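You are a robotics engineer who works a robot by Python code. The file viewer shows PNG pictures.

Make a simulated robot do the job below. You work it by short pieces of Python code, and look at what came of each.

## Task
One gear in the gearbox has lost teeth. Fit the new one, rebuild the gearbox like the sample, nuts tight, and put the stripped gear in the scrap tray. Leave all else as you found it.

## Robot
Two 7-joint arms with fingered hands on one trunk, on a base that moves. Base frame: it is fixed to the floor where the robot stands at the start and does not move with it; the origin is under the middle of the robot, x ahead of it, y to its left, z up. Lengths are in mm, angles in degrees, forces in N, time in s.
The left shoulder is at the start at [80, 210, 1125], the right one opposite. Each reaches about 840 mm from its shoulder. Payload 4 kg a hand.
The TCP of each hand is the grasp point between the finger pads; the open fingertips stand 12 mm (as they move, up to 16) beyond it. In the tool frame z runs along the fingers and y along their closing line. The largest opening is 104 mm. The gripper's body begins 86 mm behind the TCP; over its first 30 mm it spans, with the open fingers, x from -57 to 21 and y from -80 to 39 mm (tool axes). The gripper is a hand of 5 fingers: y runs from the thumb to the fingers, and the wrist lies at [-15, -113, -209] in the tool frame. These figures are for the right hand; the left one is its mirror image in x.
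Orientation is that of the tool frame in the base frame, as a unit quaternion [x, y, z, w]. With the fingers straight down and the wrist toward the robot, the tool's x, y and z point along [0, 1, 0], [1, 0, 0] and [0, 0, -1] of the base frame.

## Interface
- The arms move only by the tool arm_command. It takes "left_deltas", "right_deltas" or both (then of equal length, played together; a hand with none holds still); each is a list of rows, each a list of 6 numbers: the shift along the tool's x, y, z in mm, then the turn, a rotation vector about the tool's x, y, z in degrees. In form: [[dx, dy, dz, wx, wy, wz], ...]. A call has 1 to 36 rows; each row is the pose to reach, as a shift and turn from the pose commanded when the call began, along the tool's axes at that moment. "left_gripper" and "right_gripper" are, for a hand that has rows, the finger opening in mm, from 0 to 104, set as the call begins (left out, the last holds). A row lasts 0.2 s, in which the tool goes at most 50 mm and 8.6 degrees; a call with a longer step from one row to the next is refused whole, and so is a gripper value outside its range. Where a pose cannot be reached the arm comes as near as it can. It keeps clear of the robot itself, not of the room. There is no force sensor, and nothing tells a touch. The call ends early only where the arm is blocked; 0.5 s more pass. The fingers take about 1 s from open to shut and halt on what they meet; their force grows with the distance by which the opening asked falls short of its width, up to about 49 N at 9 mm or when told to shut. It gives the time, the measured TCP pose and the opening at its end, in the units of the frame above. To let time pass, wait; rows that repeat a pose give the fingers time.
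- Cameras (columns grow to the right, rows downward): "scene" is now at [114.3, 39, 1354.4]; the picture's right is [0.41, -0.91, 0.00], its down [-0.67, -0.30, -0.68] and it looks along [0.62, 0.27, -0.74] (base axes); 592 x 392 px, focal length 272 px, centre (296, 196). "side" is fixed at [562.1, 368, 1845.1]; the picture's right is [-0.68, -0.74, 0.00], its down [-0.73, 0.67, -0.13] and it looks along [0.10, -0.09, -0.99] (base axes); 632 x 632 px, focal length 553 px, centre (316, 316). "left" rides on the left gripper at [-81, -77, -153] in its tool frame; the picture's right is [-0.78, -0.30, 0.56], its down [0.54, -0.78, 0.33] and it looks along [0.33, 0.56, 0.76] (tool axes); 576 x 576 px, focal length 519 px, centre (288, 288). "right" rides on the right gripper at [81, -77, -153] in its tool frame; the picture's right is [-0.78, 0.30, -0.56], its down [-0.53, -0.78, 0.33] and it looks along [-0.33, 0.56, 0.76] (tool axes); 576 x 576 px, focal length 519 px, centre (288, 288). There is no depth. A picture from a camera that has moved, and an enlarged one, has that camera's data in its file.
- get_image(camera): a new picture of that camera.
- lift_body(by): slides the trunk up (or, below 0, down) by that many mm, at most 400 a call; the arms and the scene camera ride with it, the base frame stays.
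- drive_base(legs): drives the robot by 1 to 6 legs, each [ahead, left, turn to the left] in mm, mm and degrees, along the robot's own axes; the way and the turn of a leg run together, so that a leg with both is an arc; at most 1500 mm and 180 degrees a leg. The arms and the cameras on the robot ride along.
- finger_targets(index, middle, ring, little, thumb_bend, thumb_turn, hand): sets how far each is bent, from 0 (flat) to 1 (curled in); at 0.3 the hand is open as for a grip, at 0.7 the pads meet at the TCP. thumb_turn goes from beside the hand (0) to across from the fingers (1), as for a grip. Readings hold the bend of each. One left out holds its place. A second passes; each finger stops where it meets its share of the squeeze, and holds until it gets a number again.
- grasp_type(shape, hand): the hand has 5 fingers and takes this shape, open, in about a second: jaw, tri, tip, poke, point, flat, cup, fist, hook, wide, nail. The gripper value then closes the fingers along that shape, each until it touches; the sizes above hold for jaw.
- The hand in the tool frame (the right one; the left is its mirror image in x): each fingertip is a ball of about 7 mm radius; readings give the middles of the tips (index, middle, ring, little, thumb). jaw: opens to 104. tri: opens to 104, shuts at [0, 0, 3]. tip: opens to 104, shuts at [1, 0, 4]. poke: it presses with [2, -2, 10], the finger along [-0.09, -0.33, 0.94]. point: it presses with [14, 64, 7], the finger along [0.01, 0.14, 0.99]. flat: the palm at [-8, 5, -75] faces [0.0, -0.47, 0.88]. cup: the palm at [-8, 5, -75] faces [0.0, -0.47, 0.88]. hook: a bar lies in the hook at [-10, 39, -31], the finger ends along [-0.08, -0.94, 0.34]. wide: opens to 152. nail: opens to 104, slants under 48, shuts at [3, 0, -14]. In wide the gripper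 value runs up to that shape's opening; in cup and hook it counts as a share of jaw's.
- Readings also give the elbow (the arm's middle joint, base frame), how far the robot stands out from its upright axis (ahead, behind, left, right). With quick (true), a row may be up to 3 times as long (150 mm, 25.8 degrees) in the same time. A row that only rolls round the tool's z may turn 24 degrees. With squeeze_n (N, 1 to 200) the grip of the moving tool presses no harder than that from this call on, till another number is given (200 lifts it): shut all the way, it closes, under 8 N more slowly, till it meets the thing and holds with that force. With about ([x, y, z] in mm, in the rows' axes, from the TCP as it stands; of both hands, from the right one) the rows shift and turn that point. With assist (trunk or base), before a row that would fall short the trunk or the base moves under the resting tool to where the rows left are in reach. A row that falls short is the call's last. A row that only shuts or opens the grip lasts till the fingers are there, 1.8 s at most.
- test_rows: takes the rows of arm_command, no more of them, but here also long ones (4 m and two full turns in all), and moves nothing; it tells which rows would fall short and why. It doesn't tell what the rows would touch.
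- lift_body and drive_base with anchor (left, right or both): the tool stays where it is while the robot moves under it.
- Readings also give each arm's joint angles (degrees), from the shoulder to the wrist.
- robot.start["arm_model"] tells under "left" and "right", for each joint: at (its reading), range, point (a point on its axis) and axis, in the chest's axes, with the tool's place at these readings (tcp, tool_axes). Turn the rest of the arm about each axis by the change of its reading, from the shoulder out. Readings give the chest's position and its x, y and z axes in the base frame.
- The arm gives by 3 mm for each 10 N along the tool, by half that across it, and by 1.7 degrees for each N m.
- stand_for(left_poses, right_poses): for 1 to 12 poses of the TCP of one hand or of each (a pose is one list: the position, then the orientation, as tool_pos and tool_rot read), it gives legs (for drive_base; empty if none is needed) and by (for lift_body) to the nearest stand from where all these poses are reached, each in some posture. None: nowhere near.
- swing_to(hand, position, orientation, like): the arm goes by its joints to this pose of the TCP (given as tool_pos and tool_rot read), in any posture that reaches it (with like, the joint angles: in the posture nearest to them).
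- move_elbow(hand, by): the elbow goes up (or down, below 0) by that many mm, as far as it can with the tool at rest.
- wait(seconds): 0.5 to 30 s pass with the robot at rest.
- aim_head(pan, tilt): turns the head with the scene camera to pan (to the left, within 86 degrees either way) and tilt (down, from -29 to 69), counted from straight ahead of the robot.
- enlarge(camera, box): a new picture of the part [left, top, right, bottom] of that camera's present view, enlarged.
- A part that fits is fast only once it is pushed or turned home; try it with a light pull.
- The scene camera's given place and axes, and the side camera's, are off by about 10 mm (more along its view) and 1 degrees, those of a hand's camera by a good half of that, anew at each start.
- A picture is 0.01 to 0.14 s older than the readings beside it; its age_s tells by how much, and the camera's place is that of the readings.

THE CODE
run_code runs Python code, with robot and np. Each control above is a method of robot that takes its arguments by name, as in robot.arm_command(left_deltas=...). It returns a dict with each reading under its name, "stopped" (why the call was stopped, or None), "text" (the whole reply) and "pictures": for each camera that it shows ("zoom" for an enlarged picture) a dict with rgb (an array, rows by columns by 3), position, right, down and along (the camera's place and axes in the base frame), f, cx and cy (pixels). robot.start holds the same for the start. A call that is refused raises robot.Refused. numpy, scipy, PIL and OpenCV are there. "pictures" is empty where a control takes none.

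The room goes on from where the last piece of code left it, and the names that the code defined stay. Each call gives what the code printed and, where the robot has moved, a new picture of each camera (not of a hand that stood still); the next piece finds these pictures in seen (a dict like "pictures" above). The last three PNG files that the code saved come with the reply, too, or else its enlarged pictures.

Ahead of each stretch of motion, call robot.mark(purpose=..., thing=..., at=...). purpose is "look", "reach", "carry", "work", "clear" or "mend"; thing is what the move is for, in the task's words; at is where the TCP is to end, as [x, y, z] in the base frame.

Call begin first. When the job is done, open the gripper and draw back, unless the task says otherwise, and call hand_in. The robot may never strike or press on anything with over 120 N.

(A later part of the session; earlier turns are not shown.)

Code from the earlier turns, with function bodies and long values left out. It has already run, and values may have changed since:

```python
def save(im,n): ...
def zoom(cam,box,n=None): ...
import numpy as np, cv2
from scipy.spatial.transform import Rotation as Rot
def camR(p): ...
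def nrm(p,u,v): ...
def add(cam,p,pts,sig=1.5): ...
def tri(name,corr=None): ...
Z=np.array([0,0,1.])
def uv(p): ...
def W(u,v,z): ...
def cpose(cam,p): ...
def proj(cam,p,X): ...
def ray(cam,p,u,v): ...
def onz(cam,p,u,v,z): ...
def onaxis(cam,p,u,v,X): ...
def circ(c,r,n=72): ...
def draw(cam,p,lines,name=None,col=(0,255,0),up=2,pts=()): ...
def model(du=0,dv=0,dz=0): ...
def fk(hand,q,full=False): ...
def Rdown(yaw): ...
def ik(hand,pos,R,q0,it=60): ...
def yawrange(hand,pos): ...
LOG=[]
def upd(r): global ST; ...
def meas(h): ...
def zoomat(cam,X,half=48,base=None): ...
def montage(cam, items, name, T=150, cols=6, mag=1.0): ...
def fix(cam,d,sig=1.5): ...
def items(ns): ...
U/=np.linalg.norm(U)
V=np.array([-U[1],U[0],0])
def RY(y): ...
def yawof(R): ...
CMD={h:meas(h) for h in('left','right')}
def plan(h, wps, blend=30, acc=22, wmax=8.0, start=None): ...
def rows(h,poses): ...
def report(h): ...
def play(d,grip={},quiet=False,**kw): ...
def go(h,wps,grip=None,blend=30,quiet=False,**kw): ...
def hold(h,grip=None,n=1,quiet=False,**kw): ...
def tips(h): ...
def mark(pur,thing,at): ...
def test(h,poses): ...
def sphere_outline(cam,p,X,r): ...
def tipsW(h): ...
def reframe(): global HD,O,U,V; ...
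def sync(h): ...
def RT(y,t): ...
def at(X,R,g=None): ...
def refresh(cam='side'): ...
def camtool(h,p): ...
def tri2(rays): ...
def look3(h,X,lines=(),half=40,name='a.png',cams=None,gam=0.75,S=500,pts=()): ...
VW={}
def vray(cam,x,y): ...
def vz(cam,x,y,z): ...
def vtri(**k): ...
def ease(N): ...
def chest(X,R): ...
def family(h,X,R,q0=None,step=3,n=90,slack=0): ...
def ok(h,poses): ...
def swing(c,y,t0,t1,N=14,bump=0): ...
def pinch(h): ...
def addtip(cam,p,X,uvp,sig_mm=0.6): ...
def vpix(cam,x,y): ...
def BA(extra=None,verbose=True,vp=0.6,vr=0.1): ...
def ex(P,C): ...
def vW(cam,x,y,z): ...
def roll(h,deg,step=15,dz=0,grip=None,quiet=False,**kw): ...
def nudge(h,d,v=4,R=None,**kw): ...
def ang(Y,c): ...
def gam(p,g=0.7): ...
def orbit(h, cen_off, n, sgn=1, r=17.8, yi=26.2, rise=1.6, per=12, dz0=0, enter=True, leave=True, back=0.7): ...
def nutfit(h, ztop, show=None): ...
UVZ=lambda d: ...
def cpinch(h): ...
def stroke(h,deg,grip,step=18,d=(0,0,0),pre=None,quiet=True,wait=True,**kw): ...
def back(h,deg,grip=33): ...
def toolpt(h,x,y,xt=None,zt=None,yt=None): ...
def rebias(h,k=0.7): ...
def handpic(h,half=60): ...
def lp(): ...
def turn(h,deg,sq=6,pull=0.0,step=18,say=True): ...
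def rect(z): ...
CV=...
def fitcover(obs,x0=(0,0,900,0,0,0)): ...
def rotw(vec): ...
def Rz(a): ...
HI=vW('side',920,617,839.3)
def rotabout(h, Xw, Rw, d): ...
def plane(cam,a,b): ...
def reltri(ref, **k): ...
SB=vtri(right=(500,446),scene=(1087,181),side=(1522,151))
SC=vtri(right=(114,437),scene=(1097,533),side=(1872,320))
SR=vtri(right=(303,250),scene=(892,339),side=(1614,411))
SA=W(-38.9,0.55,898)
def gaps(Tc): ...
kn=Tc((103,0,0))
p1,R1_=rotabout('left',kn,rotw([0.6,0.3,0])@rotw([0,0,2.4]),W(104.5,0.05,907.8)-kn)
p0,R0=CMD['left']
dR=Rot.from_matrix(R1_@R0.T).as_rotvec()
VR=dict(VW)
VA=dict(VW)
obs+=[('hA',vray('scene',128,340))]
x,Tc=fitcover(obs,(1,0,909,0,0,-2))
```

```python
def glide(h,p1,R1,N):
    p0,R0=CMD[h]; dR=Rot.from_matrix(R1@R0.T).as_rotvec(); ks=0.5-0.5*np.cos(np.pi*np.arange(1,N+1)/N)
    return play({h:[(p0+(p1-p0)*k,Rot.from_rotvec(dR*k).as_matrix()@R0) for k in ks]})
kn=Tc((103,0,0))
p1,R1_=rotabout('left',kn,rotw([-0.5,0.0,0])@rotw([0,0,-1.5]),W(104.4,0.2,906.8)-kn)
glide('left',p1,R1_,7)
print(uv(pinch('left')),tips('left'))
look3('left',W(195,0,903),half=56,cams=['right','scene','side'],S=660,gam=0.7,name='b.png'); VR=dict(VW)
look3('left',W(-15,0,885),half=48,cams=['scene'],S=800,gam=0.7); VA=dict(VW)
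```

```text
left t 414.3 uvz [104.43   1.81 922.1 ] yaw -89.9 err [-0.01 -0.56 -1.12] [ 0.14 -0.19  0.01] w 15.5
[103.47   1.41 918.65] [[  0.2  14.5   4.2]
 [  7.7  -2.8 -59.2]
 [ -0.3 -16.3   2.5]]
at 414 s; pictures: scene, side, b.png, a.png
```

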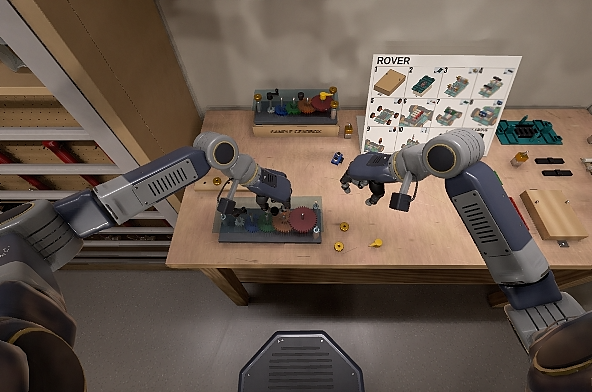

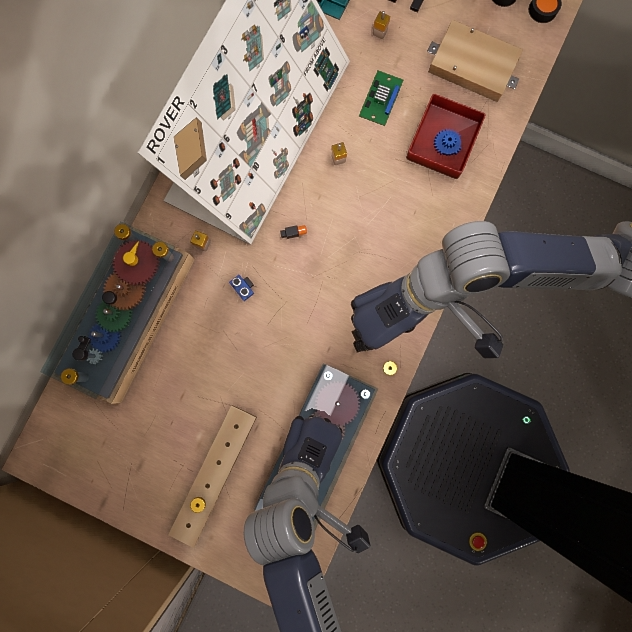

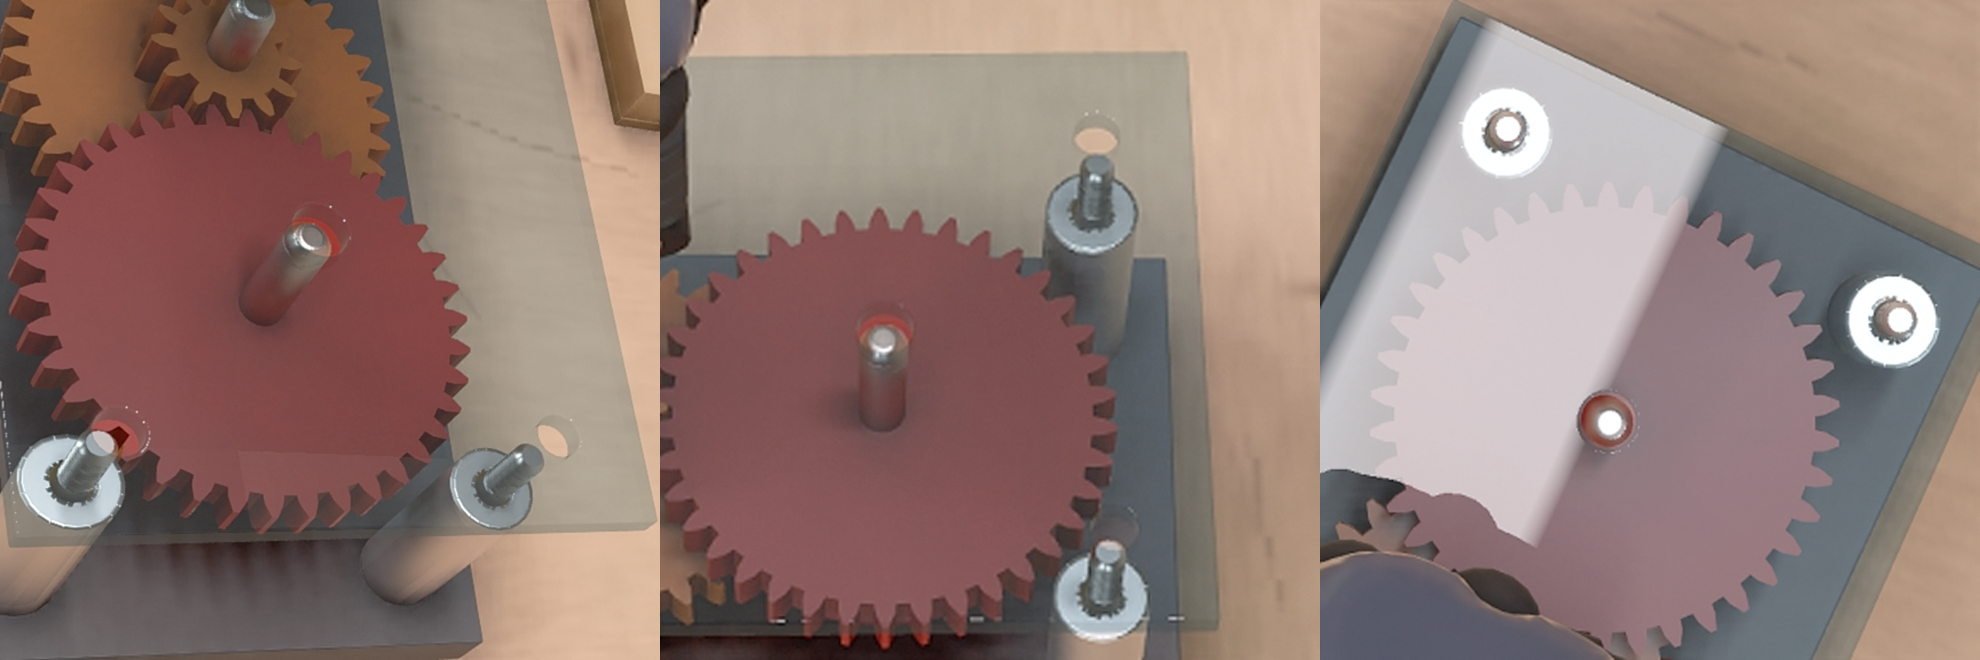

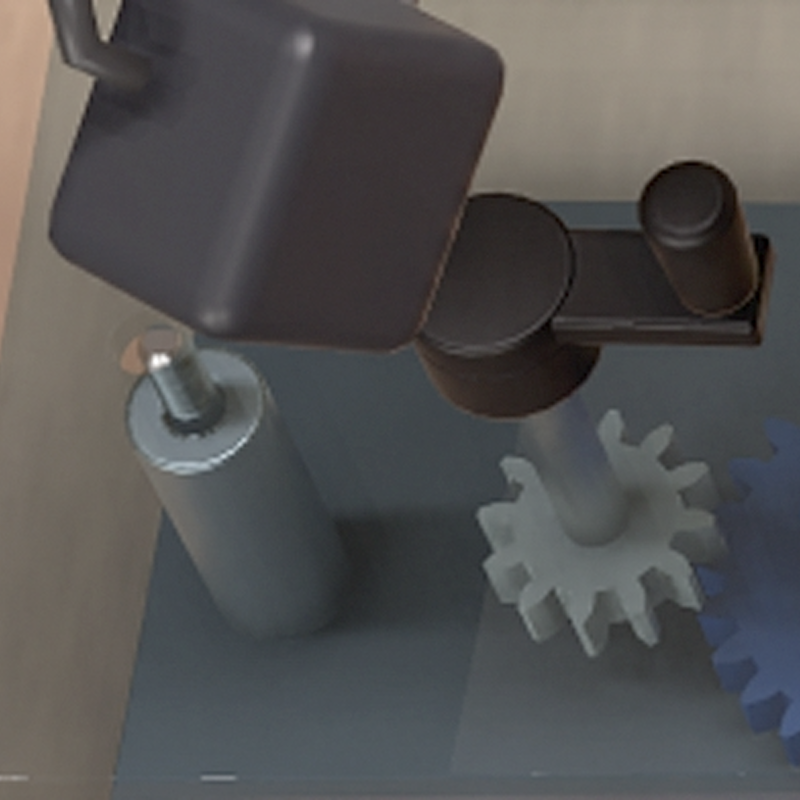

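```python
VW.update(VR)
obs=[(n_,vray('right',*xy)) for n_,xy in dict(hB=(560,435),hC=(123,429),hR=(322,226),FR=(655,521)).items()]
obs+=[(n_,vray('scene',*xy)) for n_,xy in dict(hB=(1097,132),hC=(1114,524),hR=(885,325),FR=(1187,52)).items()]
obs+=[(n_,vray('side',*xy)) for n_,xy in dict(hR=(1607,421)).items()]
VW.update(VA); obs+=[('hA',vray('scene',143,344)),((0,0,16),vray('scene',488,268))]
x,Tc=fitcover(obs,(1,0,909,0,0,-2)); gaps(Tc)
```

```text
cover shift,z [  1.77  -0.69 905.6 ] rot u,v,z [ 0.29 -0.25  0.8 ] rms 0.47 | A [-38.21  -2.69 904.98] B [213.26  36.84 906.26] C [214.27 -35.16 905.9 ]
hA [ 0.7 -3.2  2. ]; hR [ 0.2  0.5 -0.9]; hB [-0.4  1.   4.3]; hC [0.6 1.3 3.2]; input tip [ 0.6 -2.4  1.1]
at 414 s; pictures: none, as the robot has not moved
```

```python
p1,R1_=rotabout('left',Tc(CV['hR']),rotw([0,0,-0.85]),-U*0.4-V*0.1-Z*0.8)
glide('left',p1,R1_,4)
print(uv(pinch('left')),tips('left'))
look3('left',W(195,0,903),half=56,cams=['right','scene','side'],S=660,gam=0.7,name='b.png'); VR=dict(VW)
look3('left',W(-15,0,885),half=48,cams=['scene'],S=800,gam=0.7); VA=dict(VW)
```

```text
left t 415.3 uvz [103.84   1.39 922.4 ] yaw -90.6 err [-0.23 -1.96 -0.02] [ 0.11 -0.18  0.16] w 15.5
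[102.88   1.01 918.95] [[  0.2  14.5   4.2]
 [  7.7  -2.8 -59.2]
 [ -0.3 -16.3   2.5]]
at 415 s; pictures: scene, side, b.png, a.png
```

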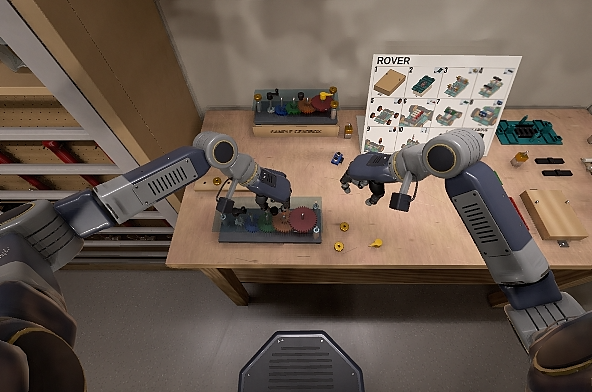

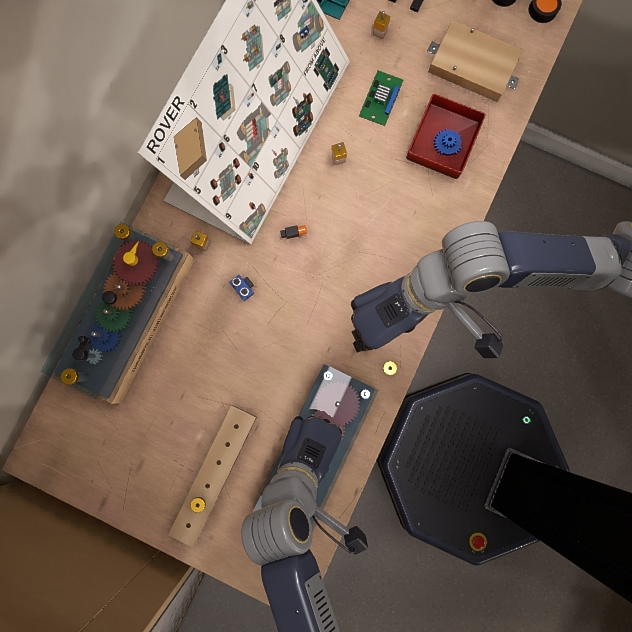

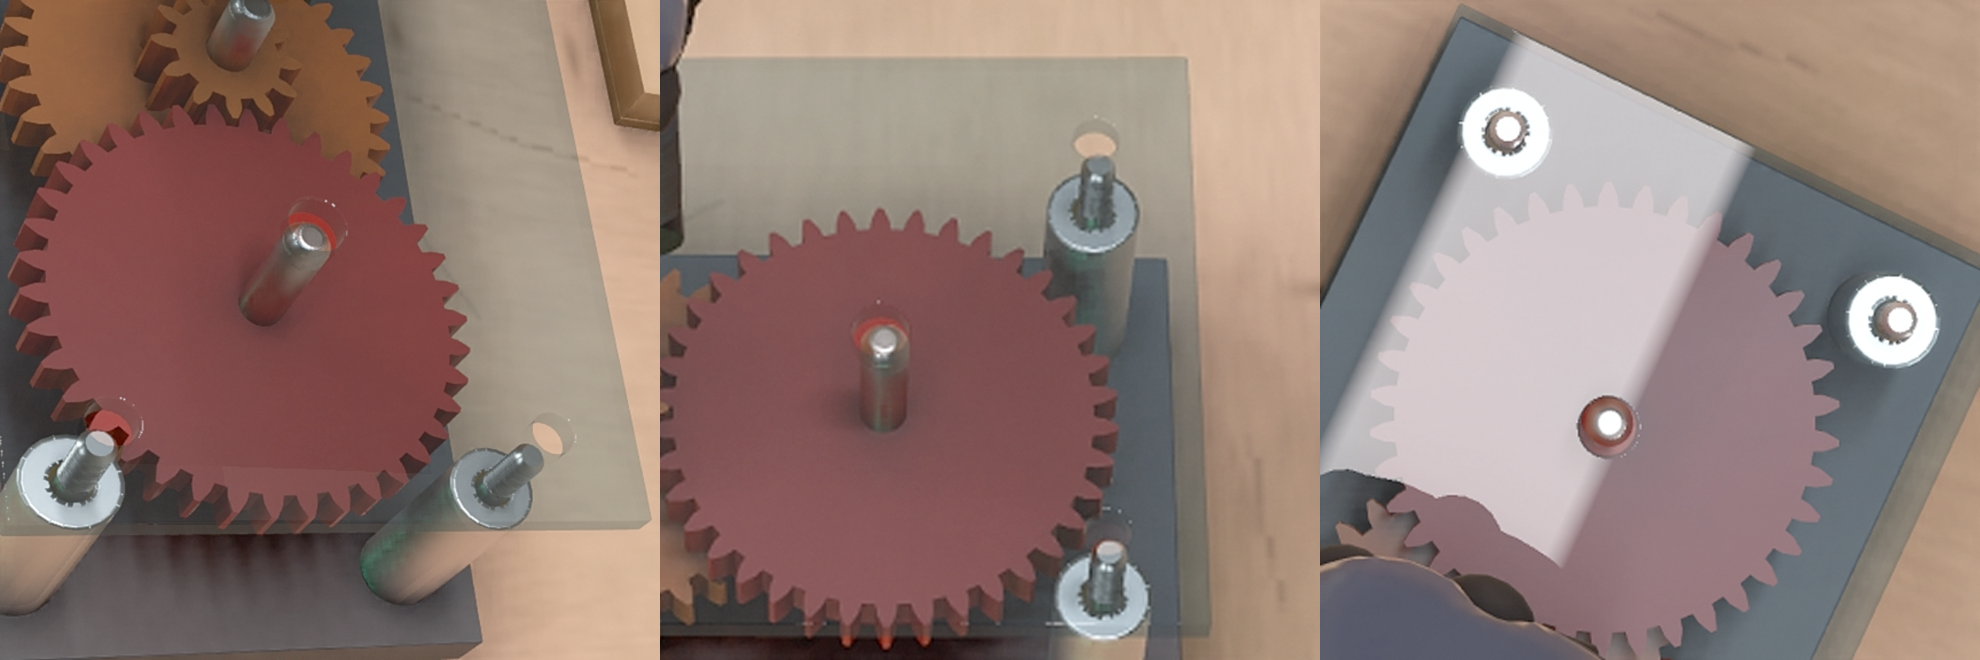

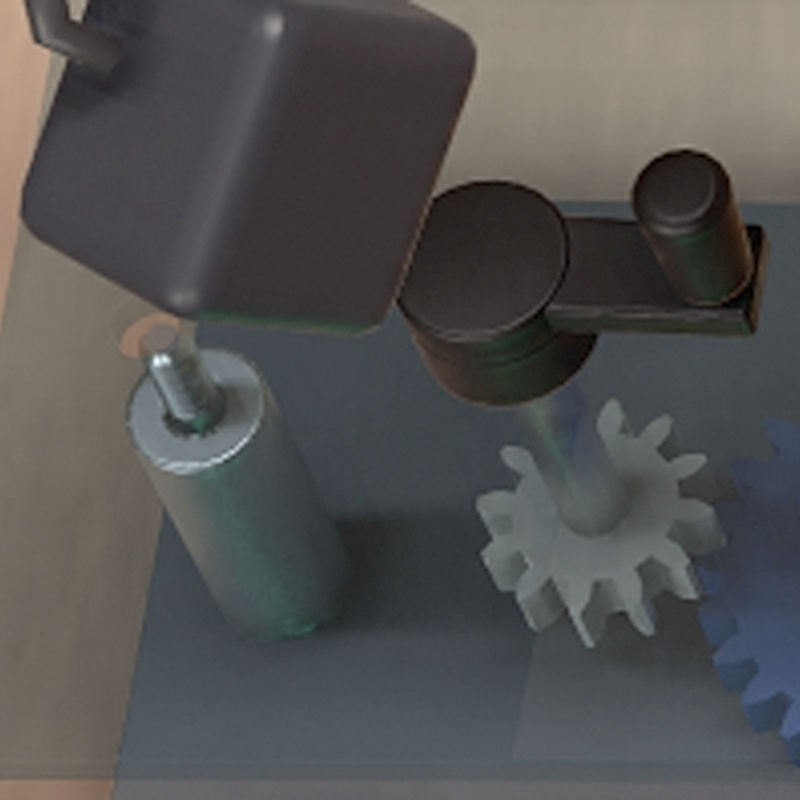

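```python
VW.update(VR)
obs=[(n_,vray('right',*xy)) for n_,xy in dict(hB=(555,433),hC=(116,421),hR=(319,221),FR=(650,519)).items()]
obs+=[(n_,vray('scene',*xy)) for n_,xy in dict(hB=(1095,137),hC=(1107,528),hR=(880,326),FR=(1187,58)).items()]
obs+=[(n_,vray('side',*xy)) for n_,xy in dict(hR=(1609,426),FR=(1461,4)).items()]
VW.update(VA); obs+=[('hA',vray('scene',143,328)),((0,0,16),vray('scene',483,256))]
x,Tc=fitcover(obs,(1,0,909,0,0,-2)); gaps(Tc)
```

```text
cover shift,z [  0.98  -0.23 905.46] rot u,v,z [ 0.1  -0.51  0.04] rms 0.44 | A [-39.01  -0.33 904.19] B [212.95  35.86 906.5 ] C [213.01 -36.14 906.37]
hA [-0.1 -0.9  1.2]; hR [-0.6  0.  -0.7]; hB [-0.7  0.   4.5]; hC [-0.7  0.3  3.6]; input tip [ 0.1 -0.8  0.4]
at 415 s; pictures: none, as the robot has not moved
```

```python
mark('carry','cover',CMD['left'][0]-Z*18.5)
p0,R0=CMD['left']
glide('left',p0+U*0.4+V*0.3-Z*7,R0,5)
print(uv(pinch('left')),tips('left'))
look3('left',W(195,0,900),half=56,cams=['right','scene','side'],S=660,gam=0.7,name='b.png'); VR=dict(VW)
look3('left',W(20,0,880),half=70,cams=['scene','left'],S=800,gam=0.6); VA=dict(VW)
```

```text
left t 416.8 uvz [104.17   3.63 914.1 ] yaw -90.9 err [-0.3  -0.03 -1.32] [ 0.01 -0.04 -0.06] w 15.8
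[103.2    3.24 910.65] [[  0.2  14.5   4.2]
 [  7.7  -2.8 -59.2]
 [ -0.3 -16.3   2.5]]
at 417 s; pictures: scene, left, side, b.png, a.png
```

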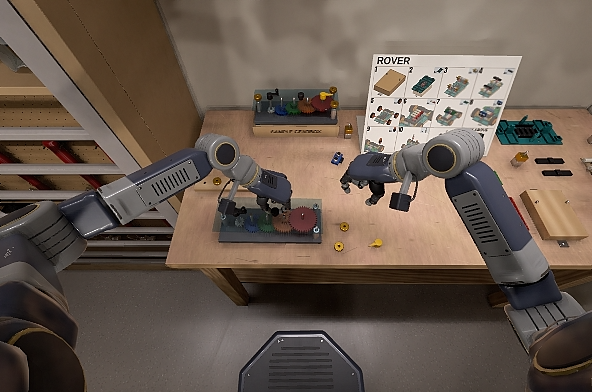

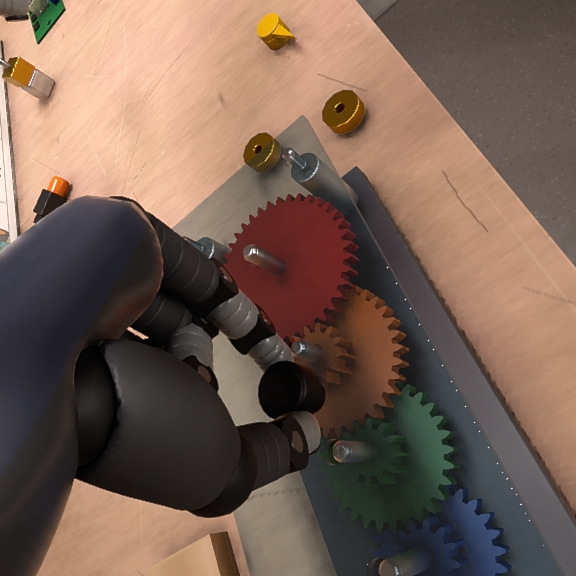

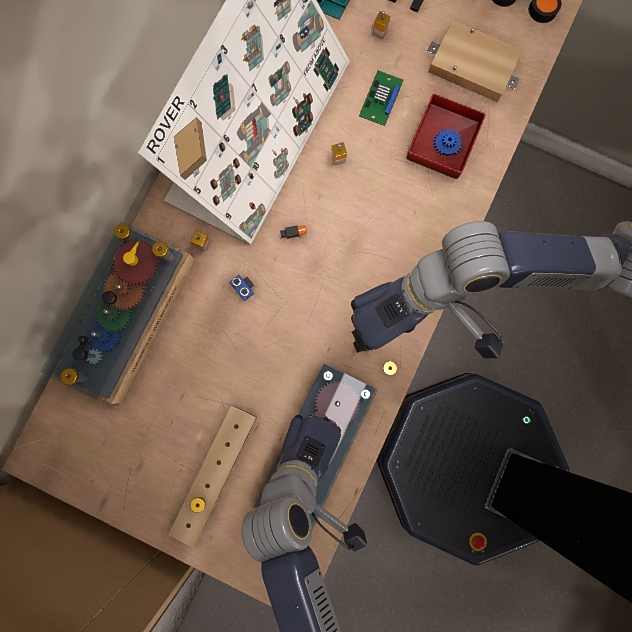

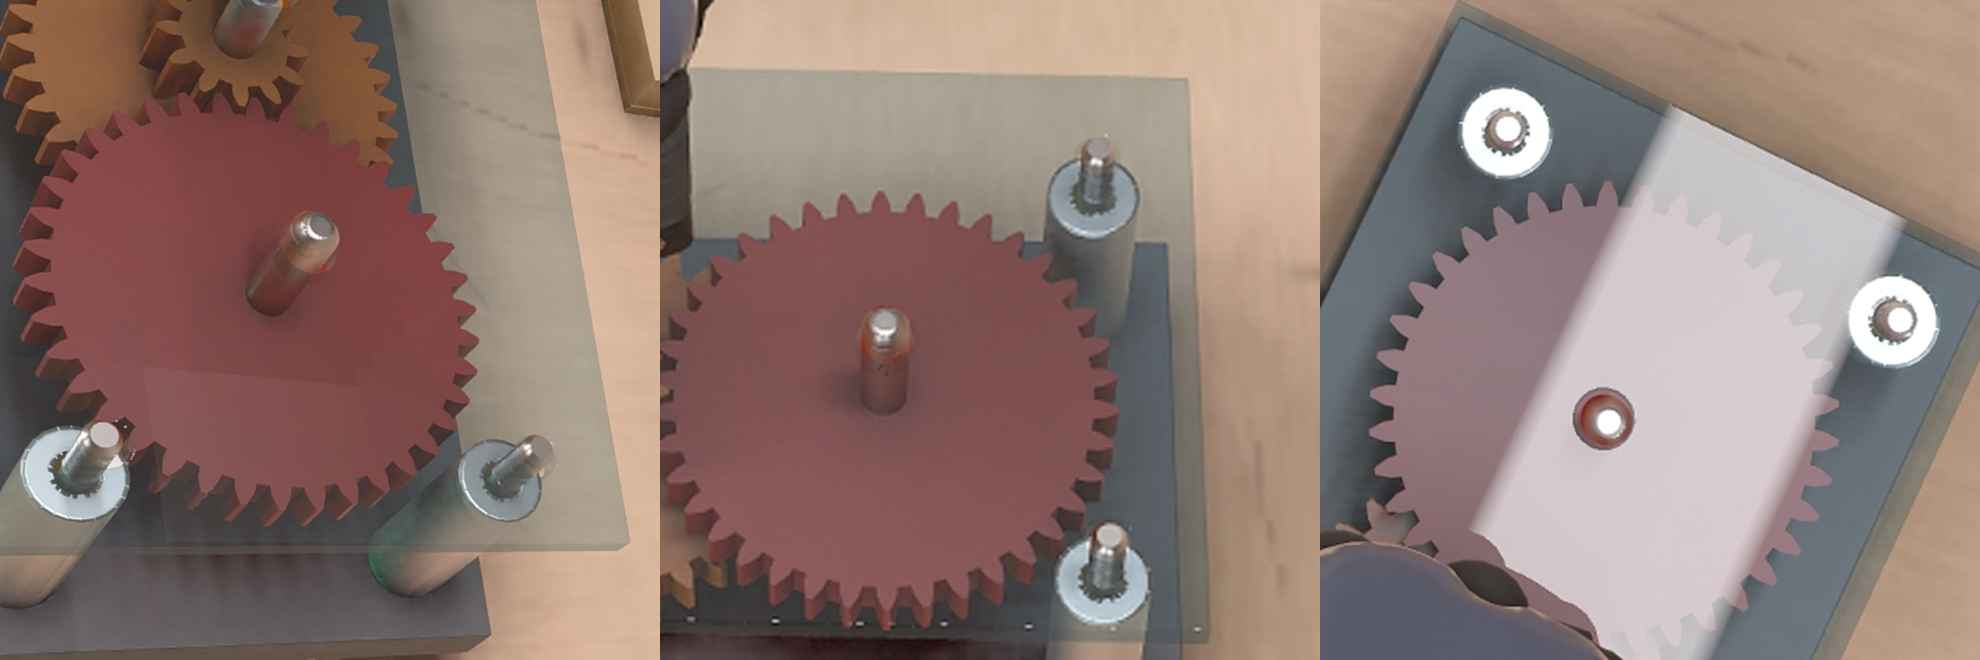

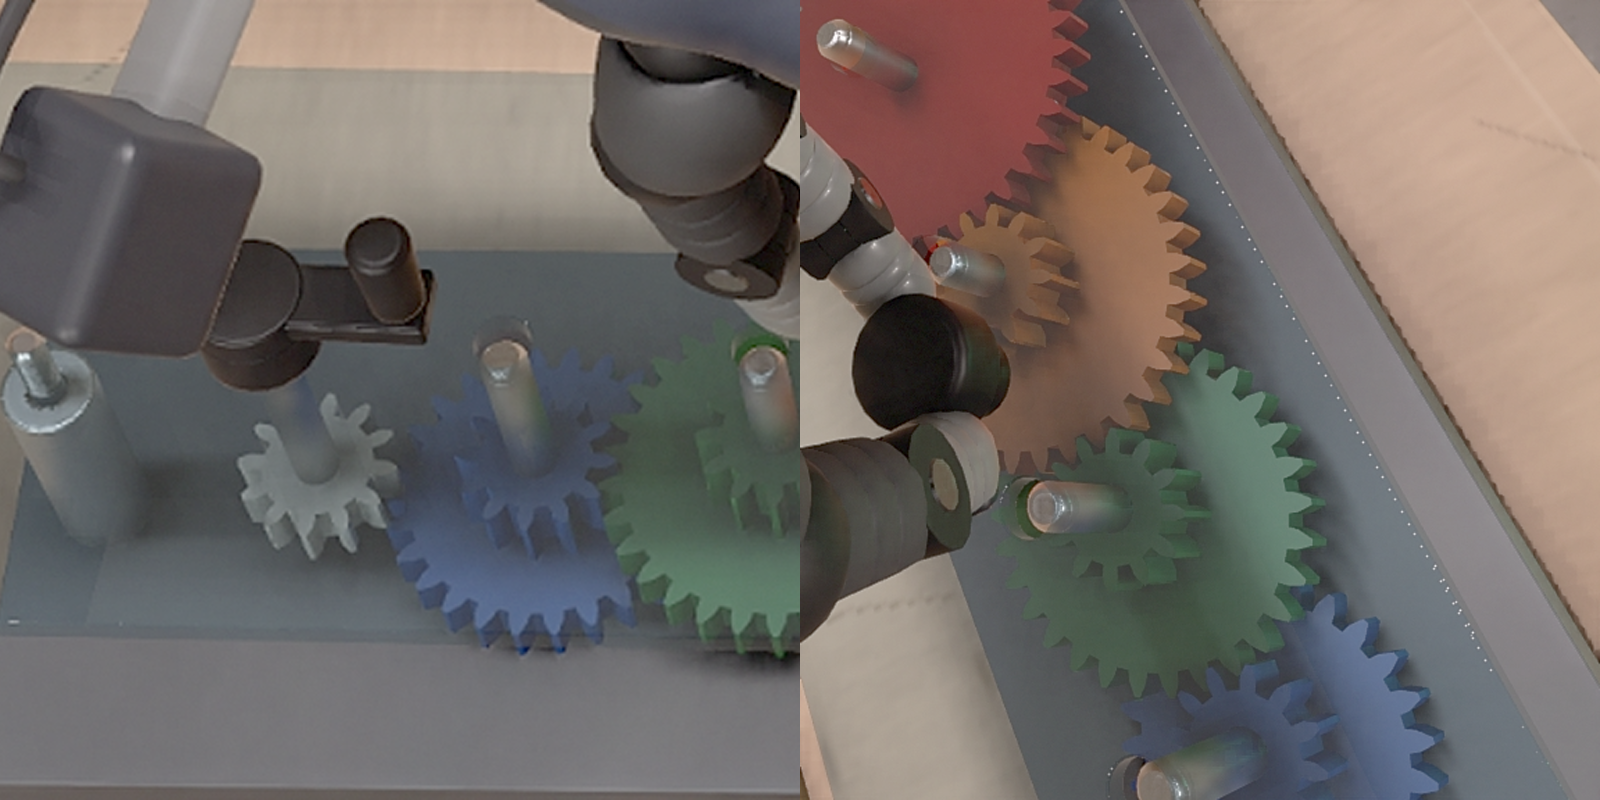

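```python
VW.update(VR)
obs=[(n_,vray('right',*xy)) for n_,xy in dict(FR=(629,542)).items()]
obs+=[(n_,vray('scene',*xy)) for n_,xy in dict(FR=(1188,78),NR=(1209,631)).items()]
obs+=[(n_,vray('side',*xy)) for n_,xy in dict(hR=(1604,418),FR=(1457,1)).items()]
VW.update(VA); obs+=[('hBl',vray('scene',503,342)),('hG',vray('scene',759,350)),('hG',vray('left',1030,507)),('hBl',vray('left',1138,789))]
x,Tc=fitcover(obs,(1,0,899,0,0,0)); gaps(Tc)
o_,d_=vray('scene',252,289); print('hub top',[(z,uv(o_+d_*(z-o_[2])/d_[2]).round(1)) for z in (914,916,918,920)])
look3('left',W(-18,0,885),half=36,cams=['scene'],S=900,gam=0.6,lines=[circ(Tc(CV['hA']),3.9),circ(Tc((0,0,16)),10)])
```

```text
cover shift,z [  1.13   2.16 895.19] rot u,v,z [-1.2   0.31 -0.74] rms 0.57 | A [-38.86   4.02 895.94] B [213.58  36.74 893.86] C [212.65 -35.24 895.38]
hA [ 0.   3.5 -7.1]; hR [ -0.5   1.4 -12. ]; hB [-0.1  0.9 -8.1]; hC [-1.   1.2 -7.3]; input tip [-0.7  1.5 -8.4]
hub top [(914, array([  1.6,   2.8, 914. ])), (916, array([  2.1,   1.7, 916. ])), (918, array([  2.7,   0.6, 918. ])), (920, array([  3.2,  -0.5, 920. ]))]
at 417 s; pictures: a.png
```

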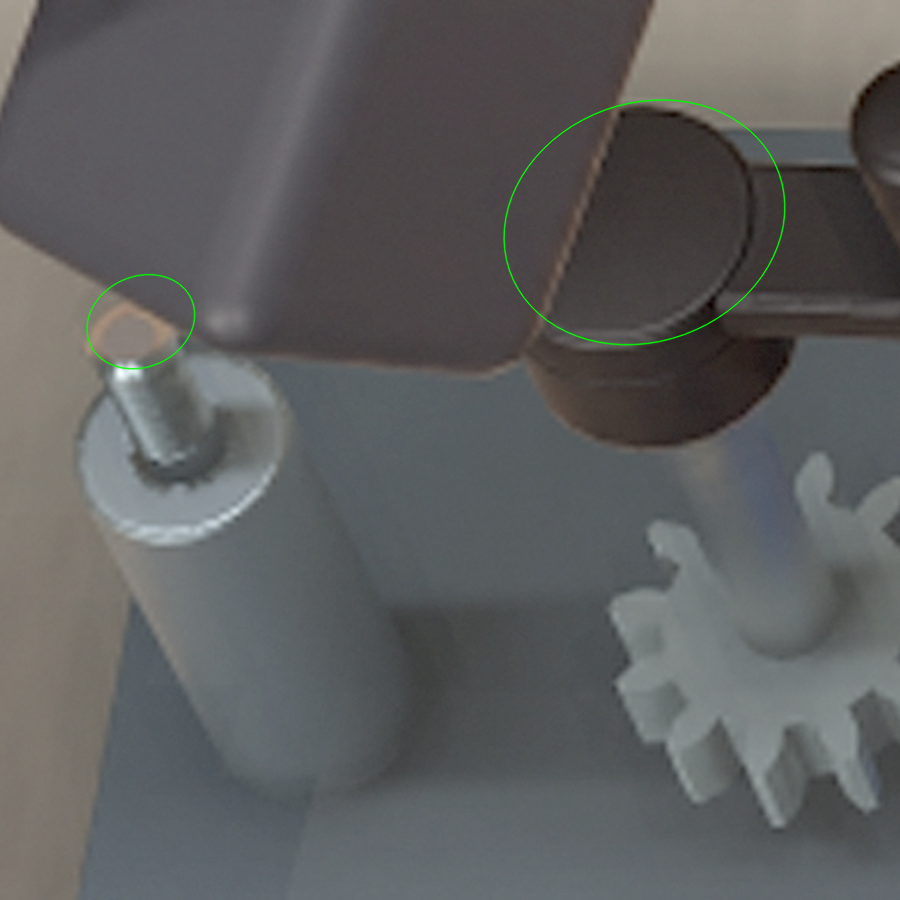

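```python
p0,R0=CMD['left']
glide('left',p0-V*0.9-Z*11.3,R0,6)
print(uv(pinch('left')),tips('left'))
look3('left',W(195,0,890),half=56,cams=['right','scene','side'],S=660,gam=0.7,name='b.png',lines=[rect(887.3)+U*1.5]); VR=dict(VW)
look3('left',W(20,0,880),half=70,cams=['scene','left'],S=800,gam=0.6,lines=[rect(887.3)+U*1.5+V*0.5,circ(HI*[1,1,0]+Z*907.5,10)]); VA=dict(VW)
```

```text
left t 418.0 uvz [103.3    3.86 907.8 ] yaw -90.9 err [-1.17  1.1   3.68] [ 0.08 -0.28 -0.06] w 15.9
[102.34   3.48 904.35] [[  0.2  14.5   4.2]
 [  7.7  -2.8 -59.2]
 [ -0.3 -16.3   2.5]]
at 418 s; pictures: scene, left, side, b.png, a.png
```

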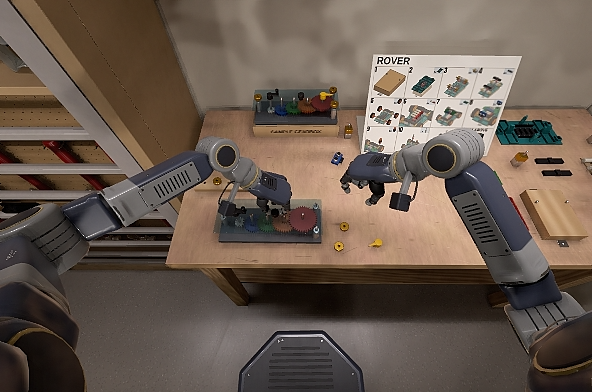

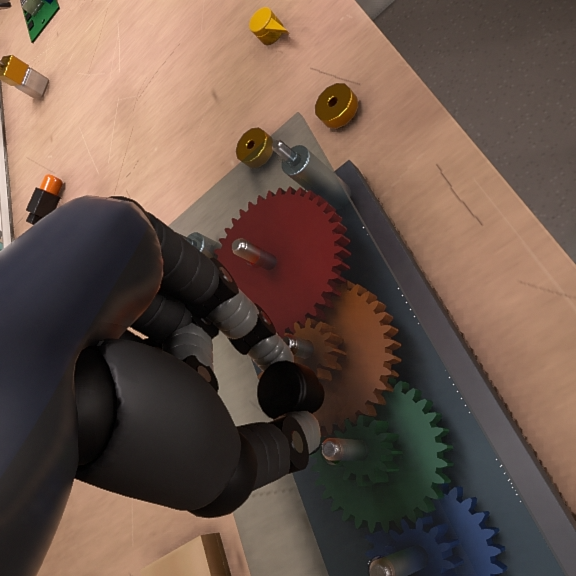

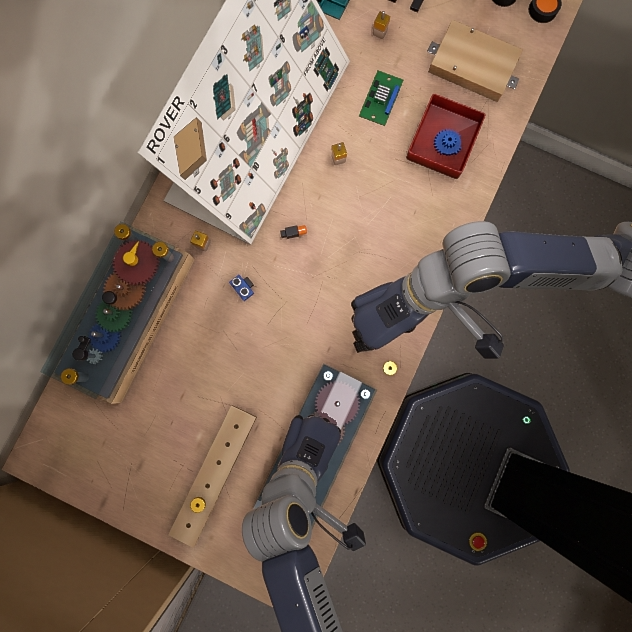

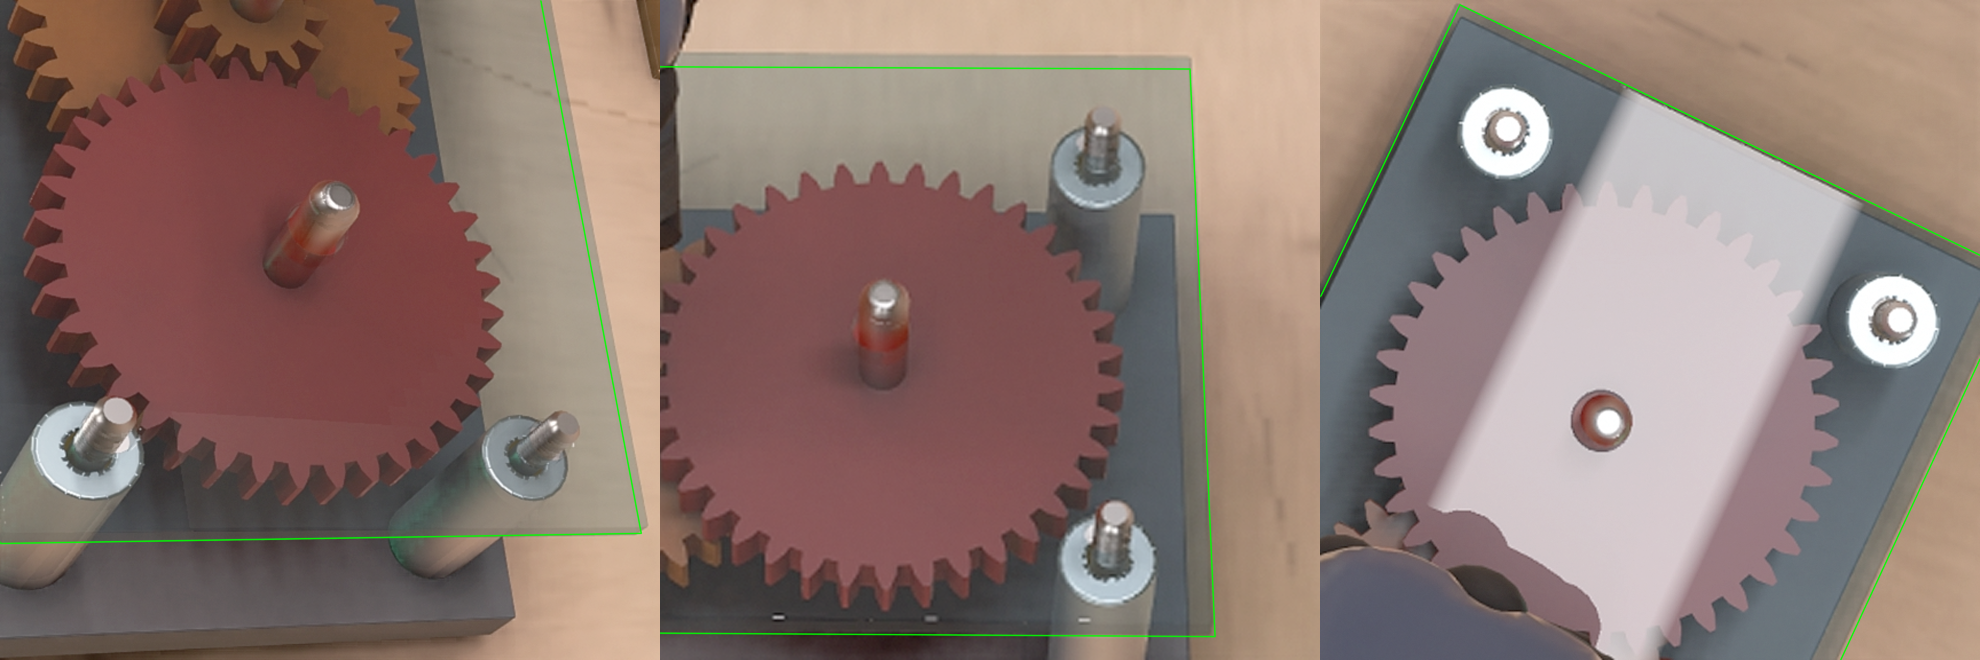

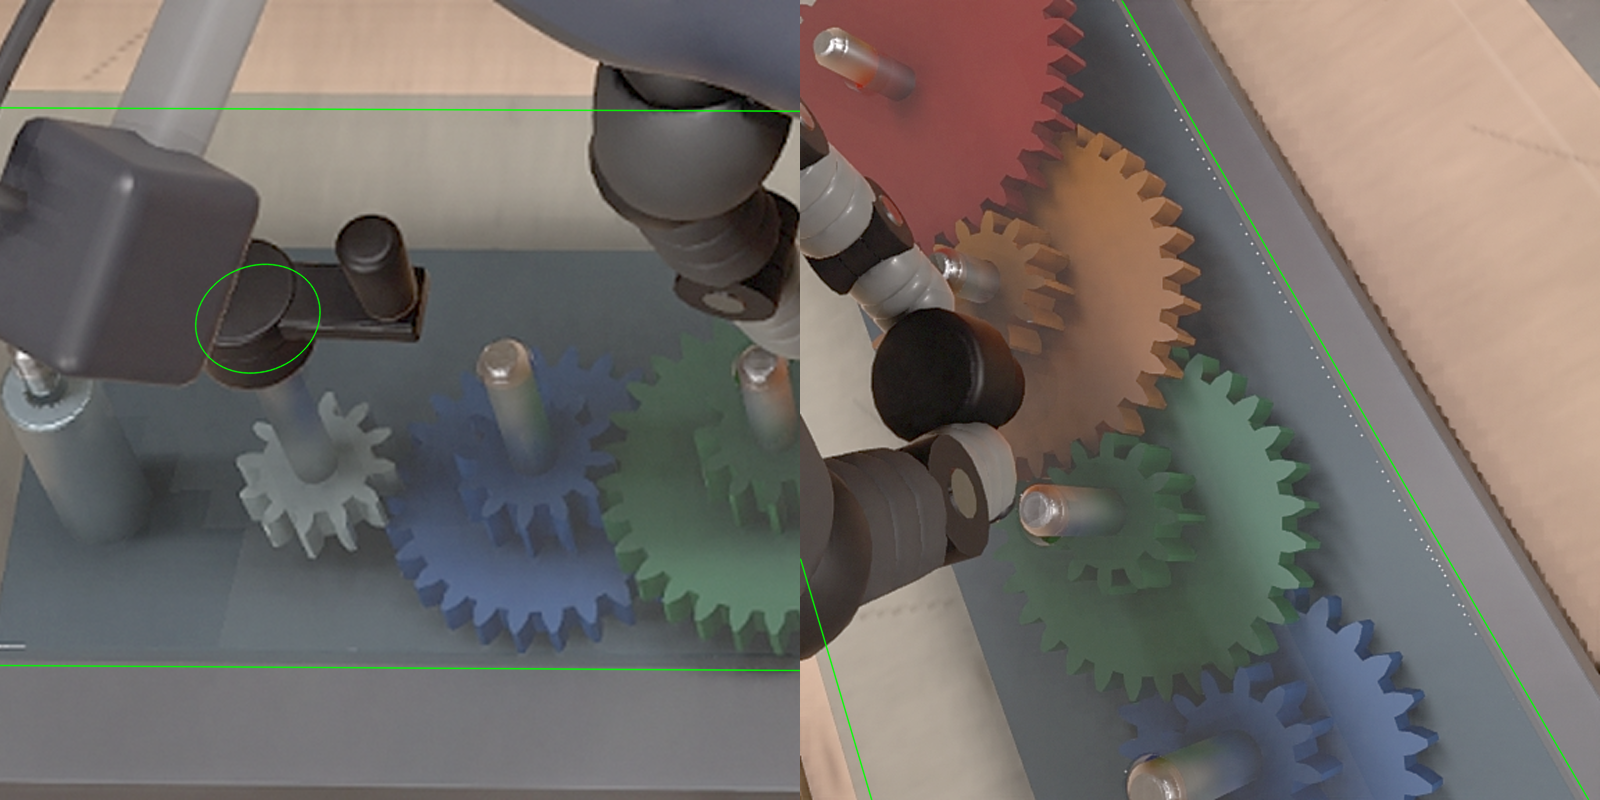

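```python
T=tipsW('left'); print([uv(t_) for t_ in T])
look3('left',W(104,0,897),half=40,cams=['right','scene','left'],S=660,gam=0.55,name='b.png',pts=[T[0],T[2]])
print([ (l['time_s'],l['chest position'][2]) for l in LOG[-6:]])
```

```text
[array([117.46,   3.97, 902.58]), array([104.87,   9.8 , 967.25]), array([ 86.86,   3.88, 906.47])]
[(411.6, 1323.7), (412.6, 1323.3), (414.3, 1323.3), (415.3, 1323.3), (416.8, 1323.3), (418.0, 1323.8)]
at 418 s; pictures: b.png
```

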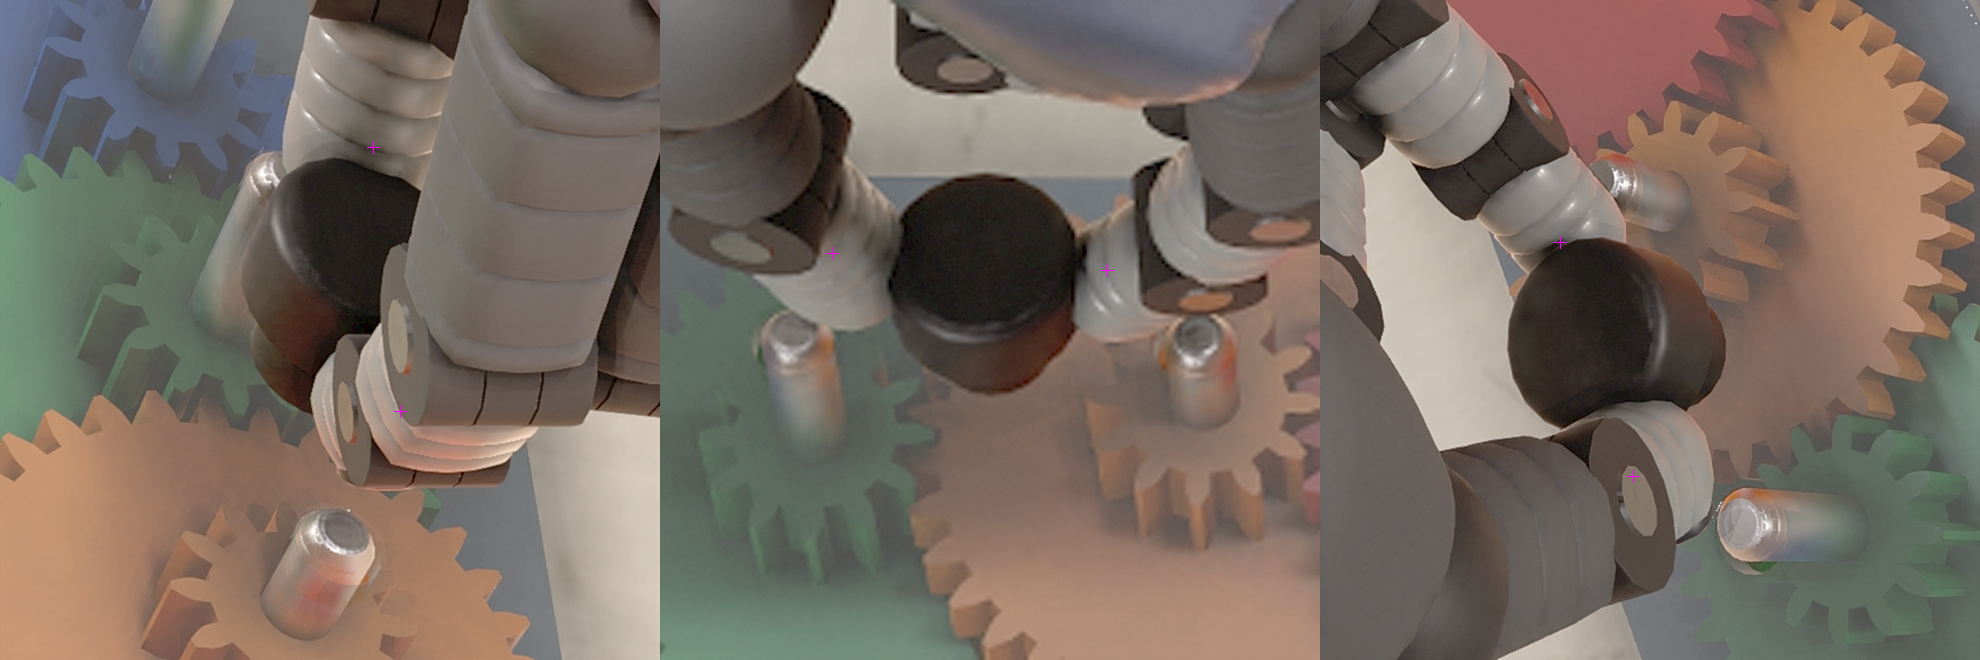

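```python
p0,R0=CMD['left']
glide('left',p0+U*0.7-V*0.9-Z*2.2,R0,3)
print(uv(pinch('left')),tips('left'))
look3('left',W(195,0,890),half=56,cams=['right','scene','side'],S=660,gam=0.7,name='b.png',lines=[rect(887.3)+U*1.5]); VR=dict(VW)
look3('left',W(20,0,880),half=70,cams=['scene','left'],S=800,gam=0.6,lines=[rect(887.3)+U*1.5+V*0.5,circ(HI*[1,1,0]+Z*907.5,10)]); VA=dict(VW)
```

```text
left t 418.7 uvz [103.45   3.69 907.3 ] yaw -90.7 err [-1.73  1.83  5.38] [ 0.19 -0.31  0.04] w 15.6
[102.49   3.32 903.85] [[  0.2  14.5   4.2]
 [  7.7  -2.8 -59.2]
 [ -0.3 -16.3   2.5]]
at 419 s; pictures: scene, side, b.png, a.png
```

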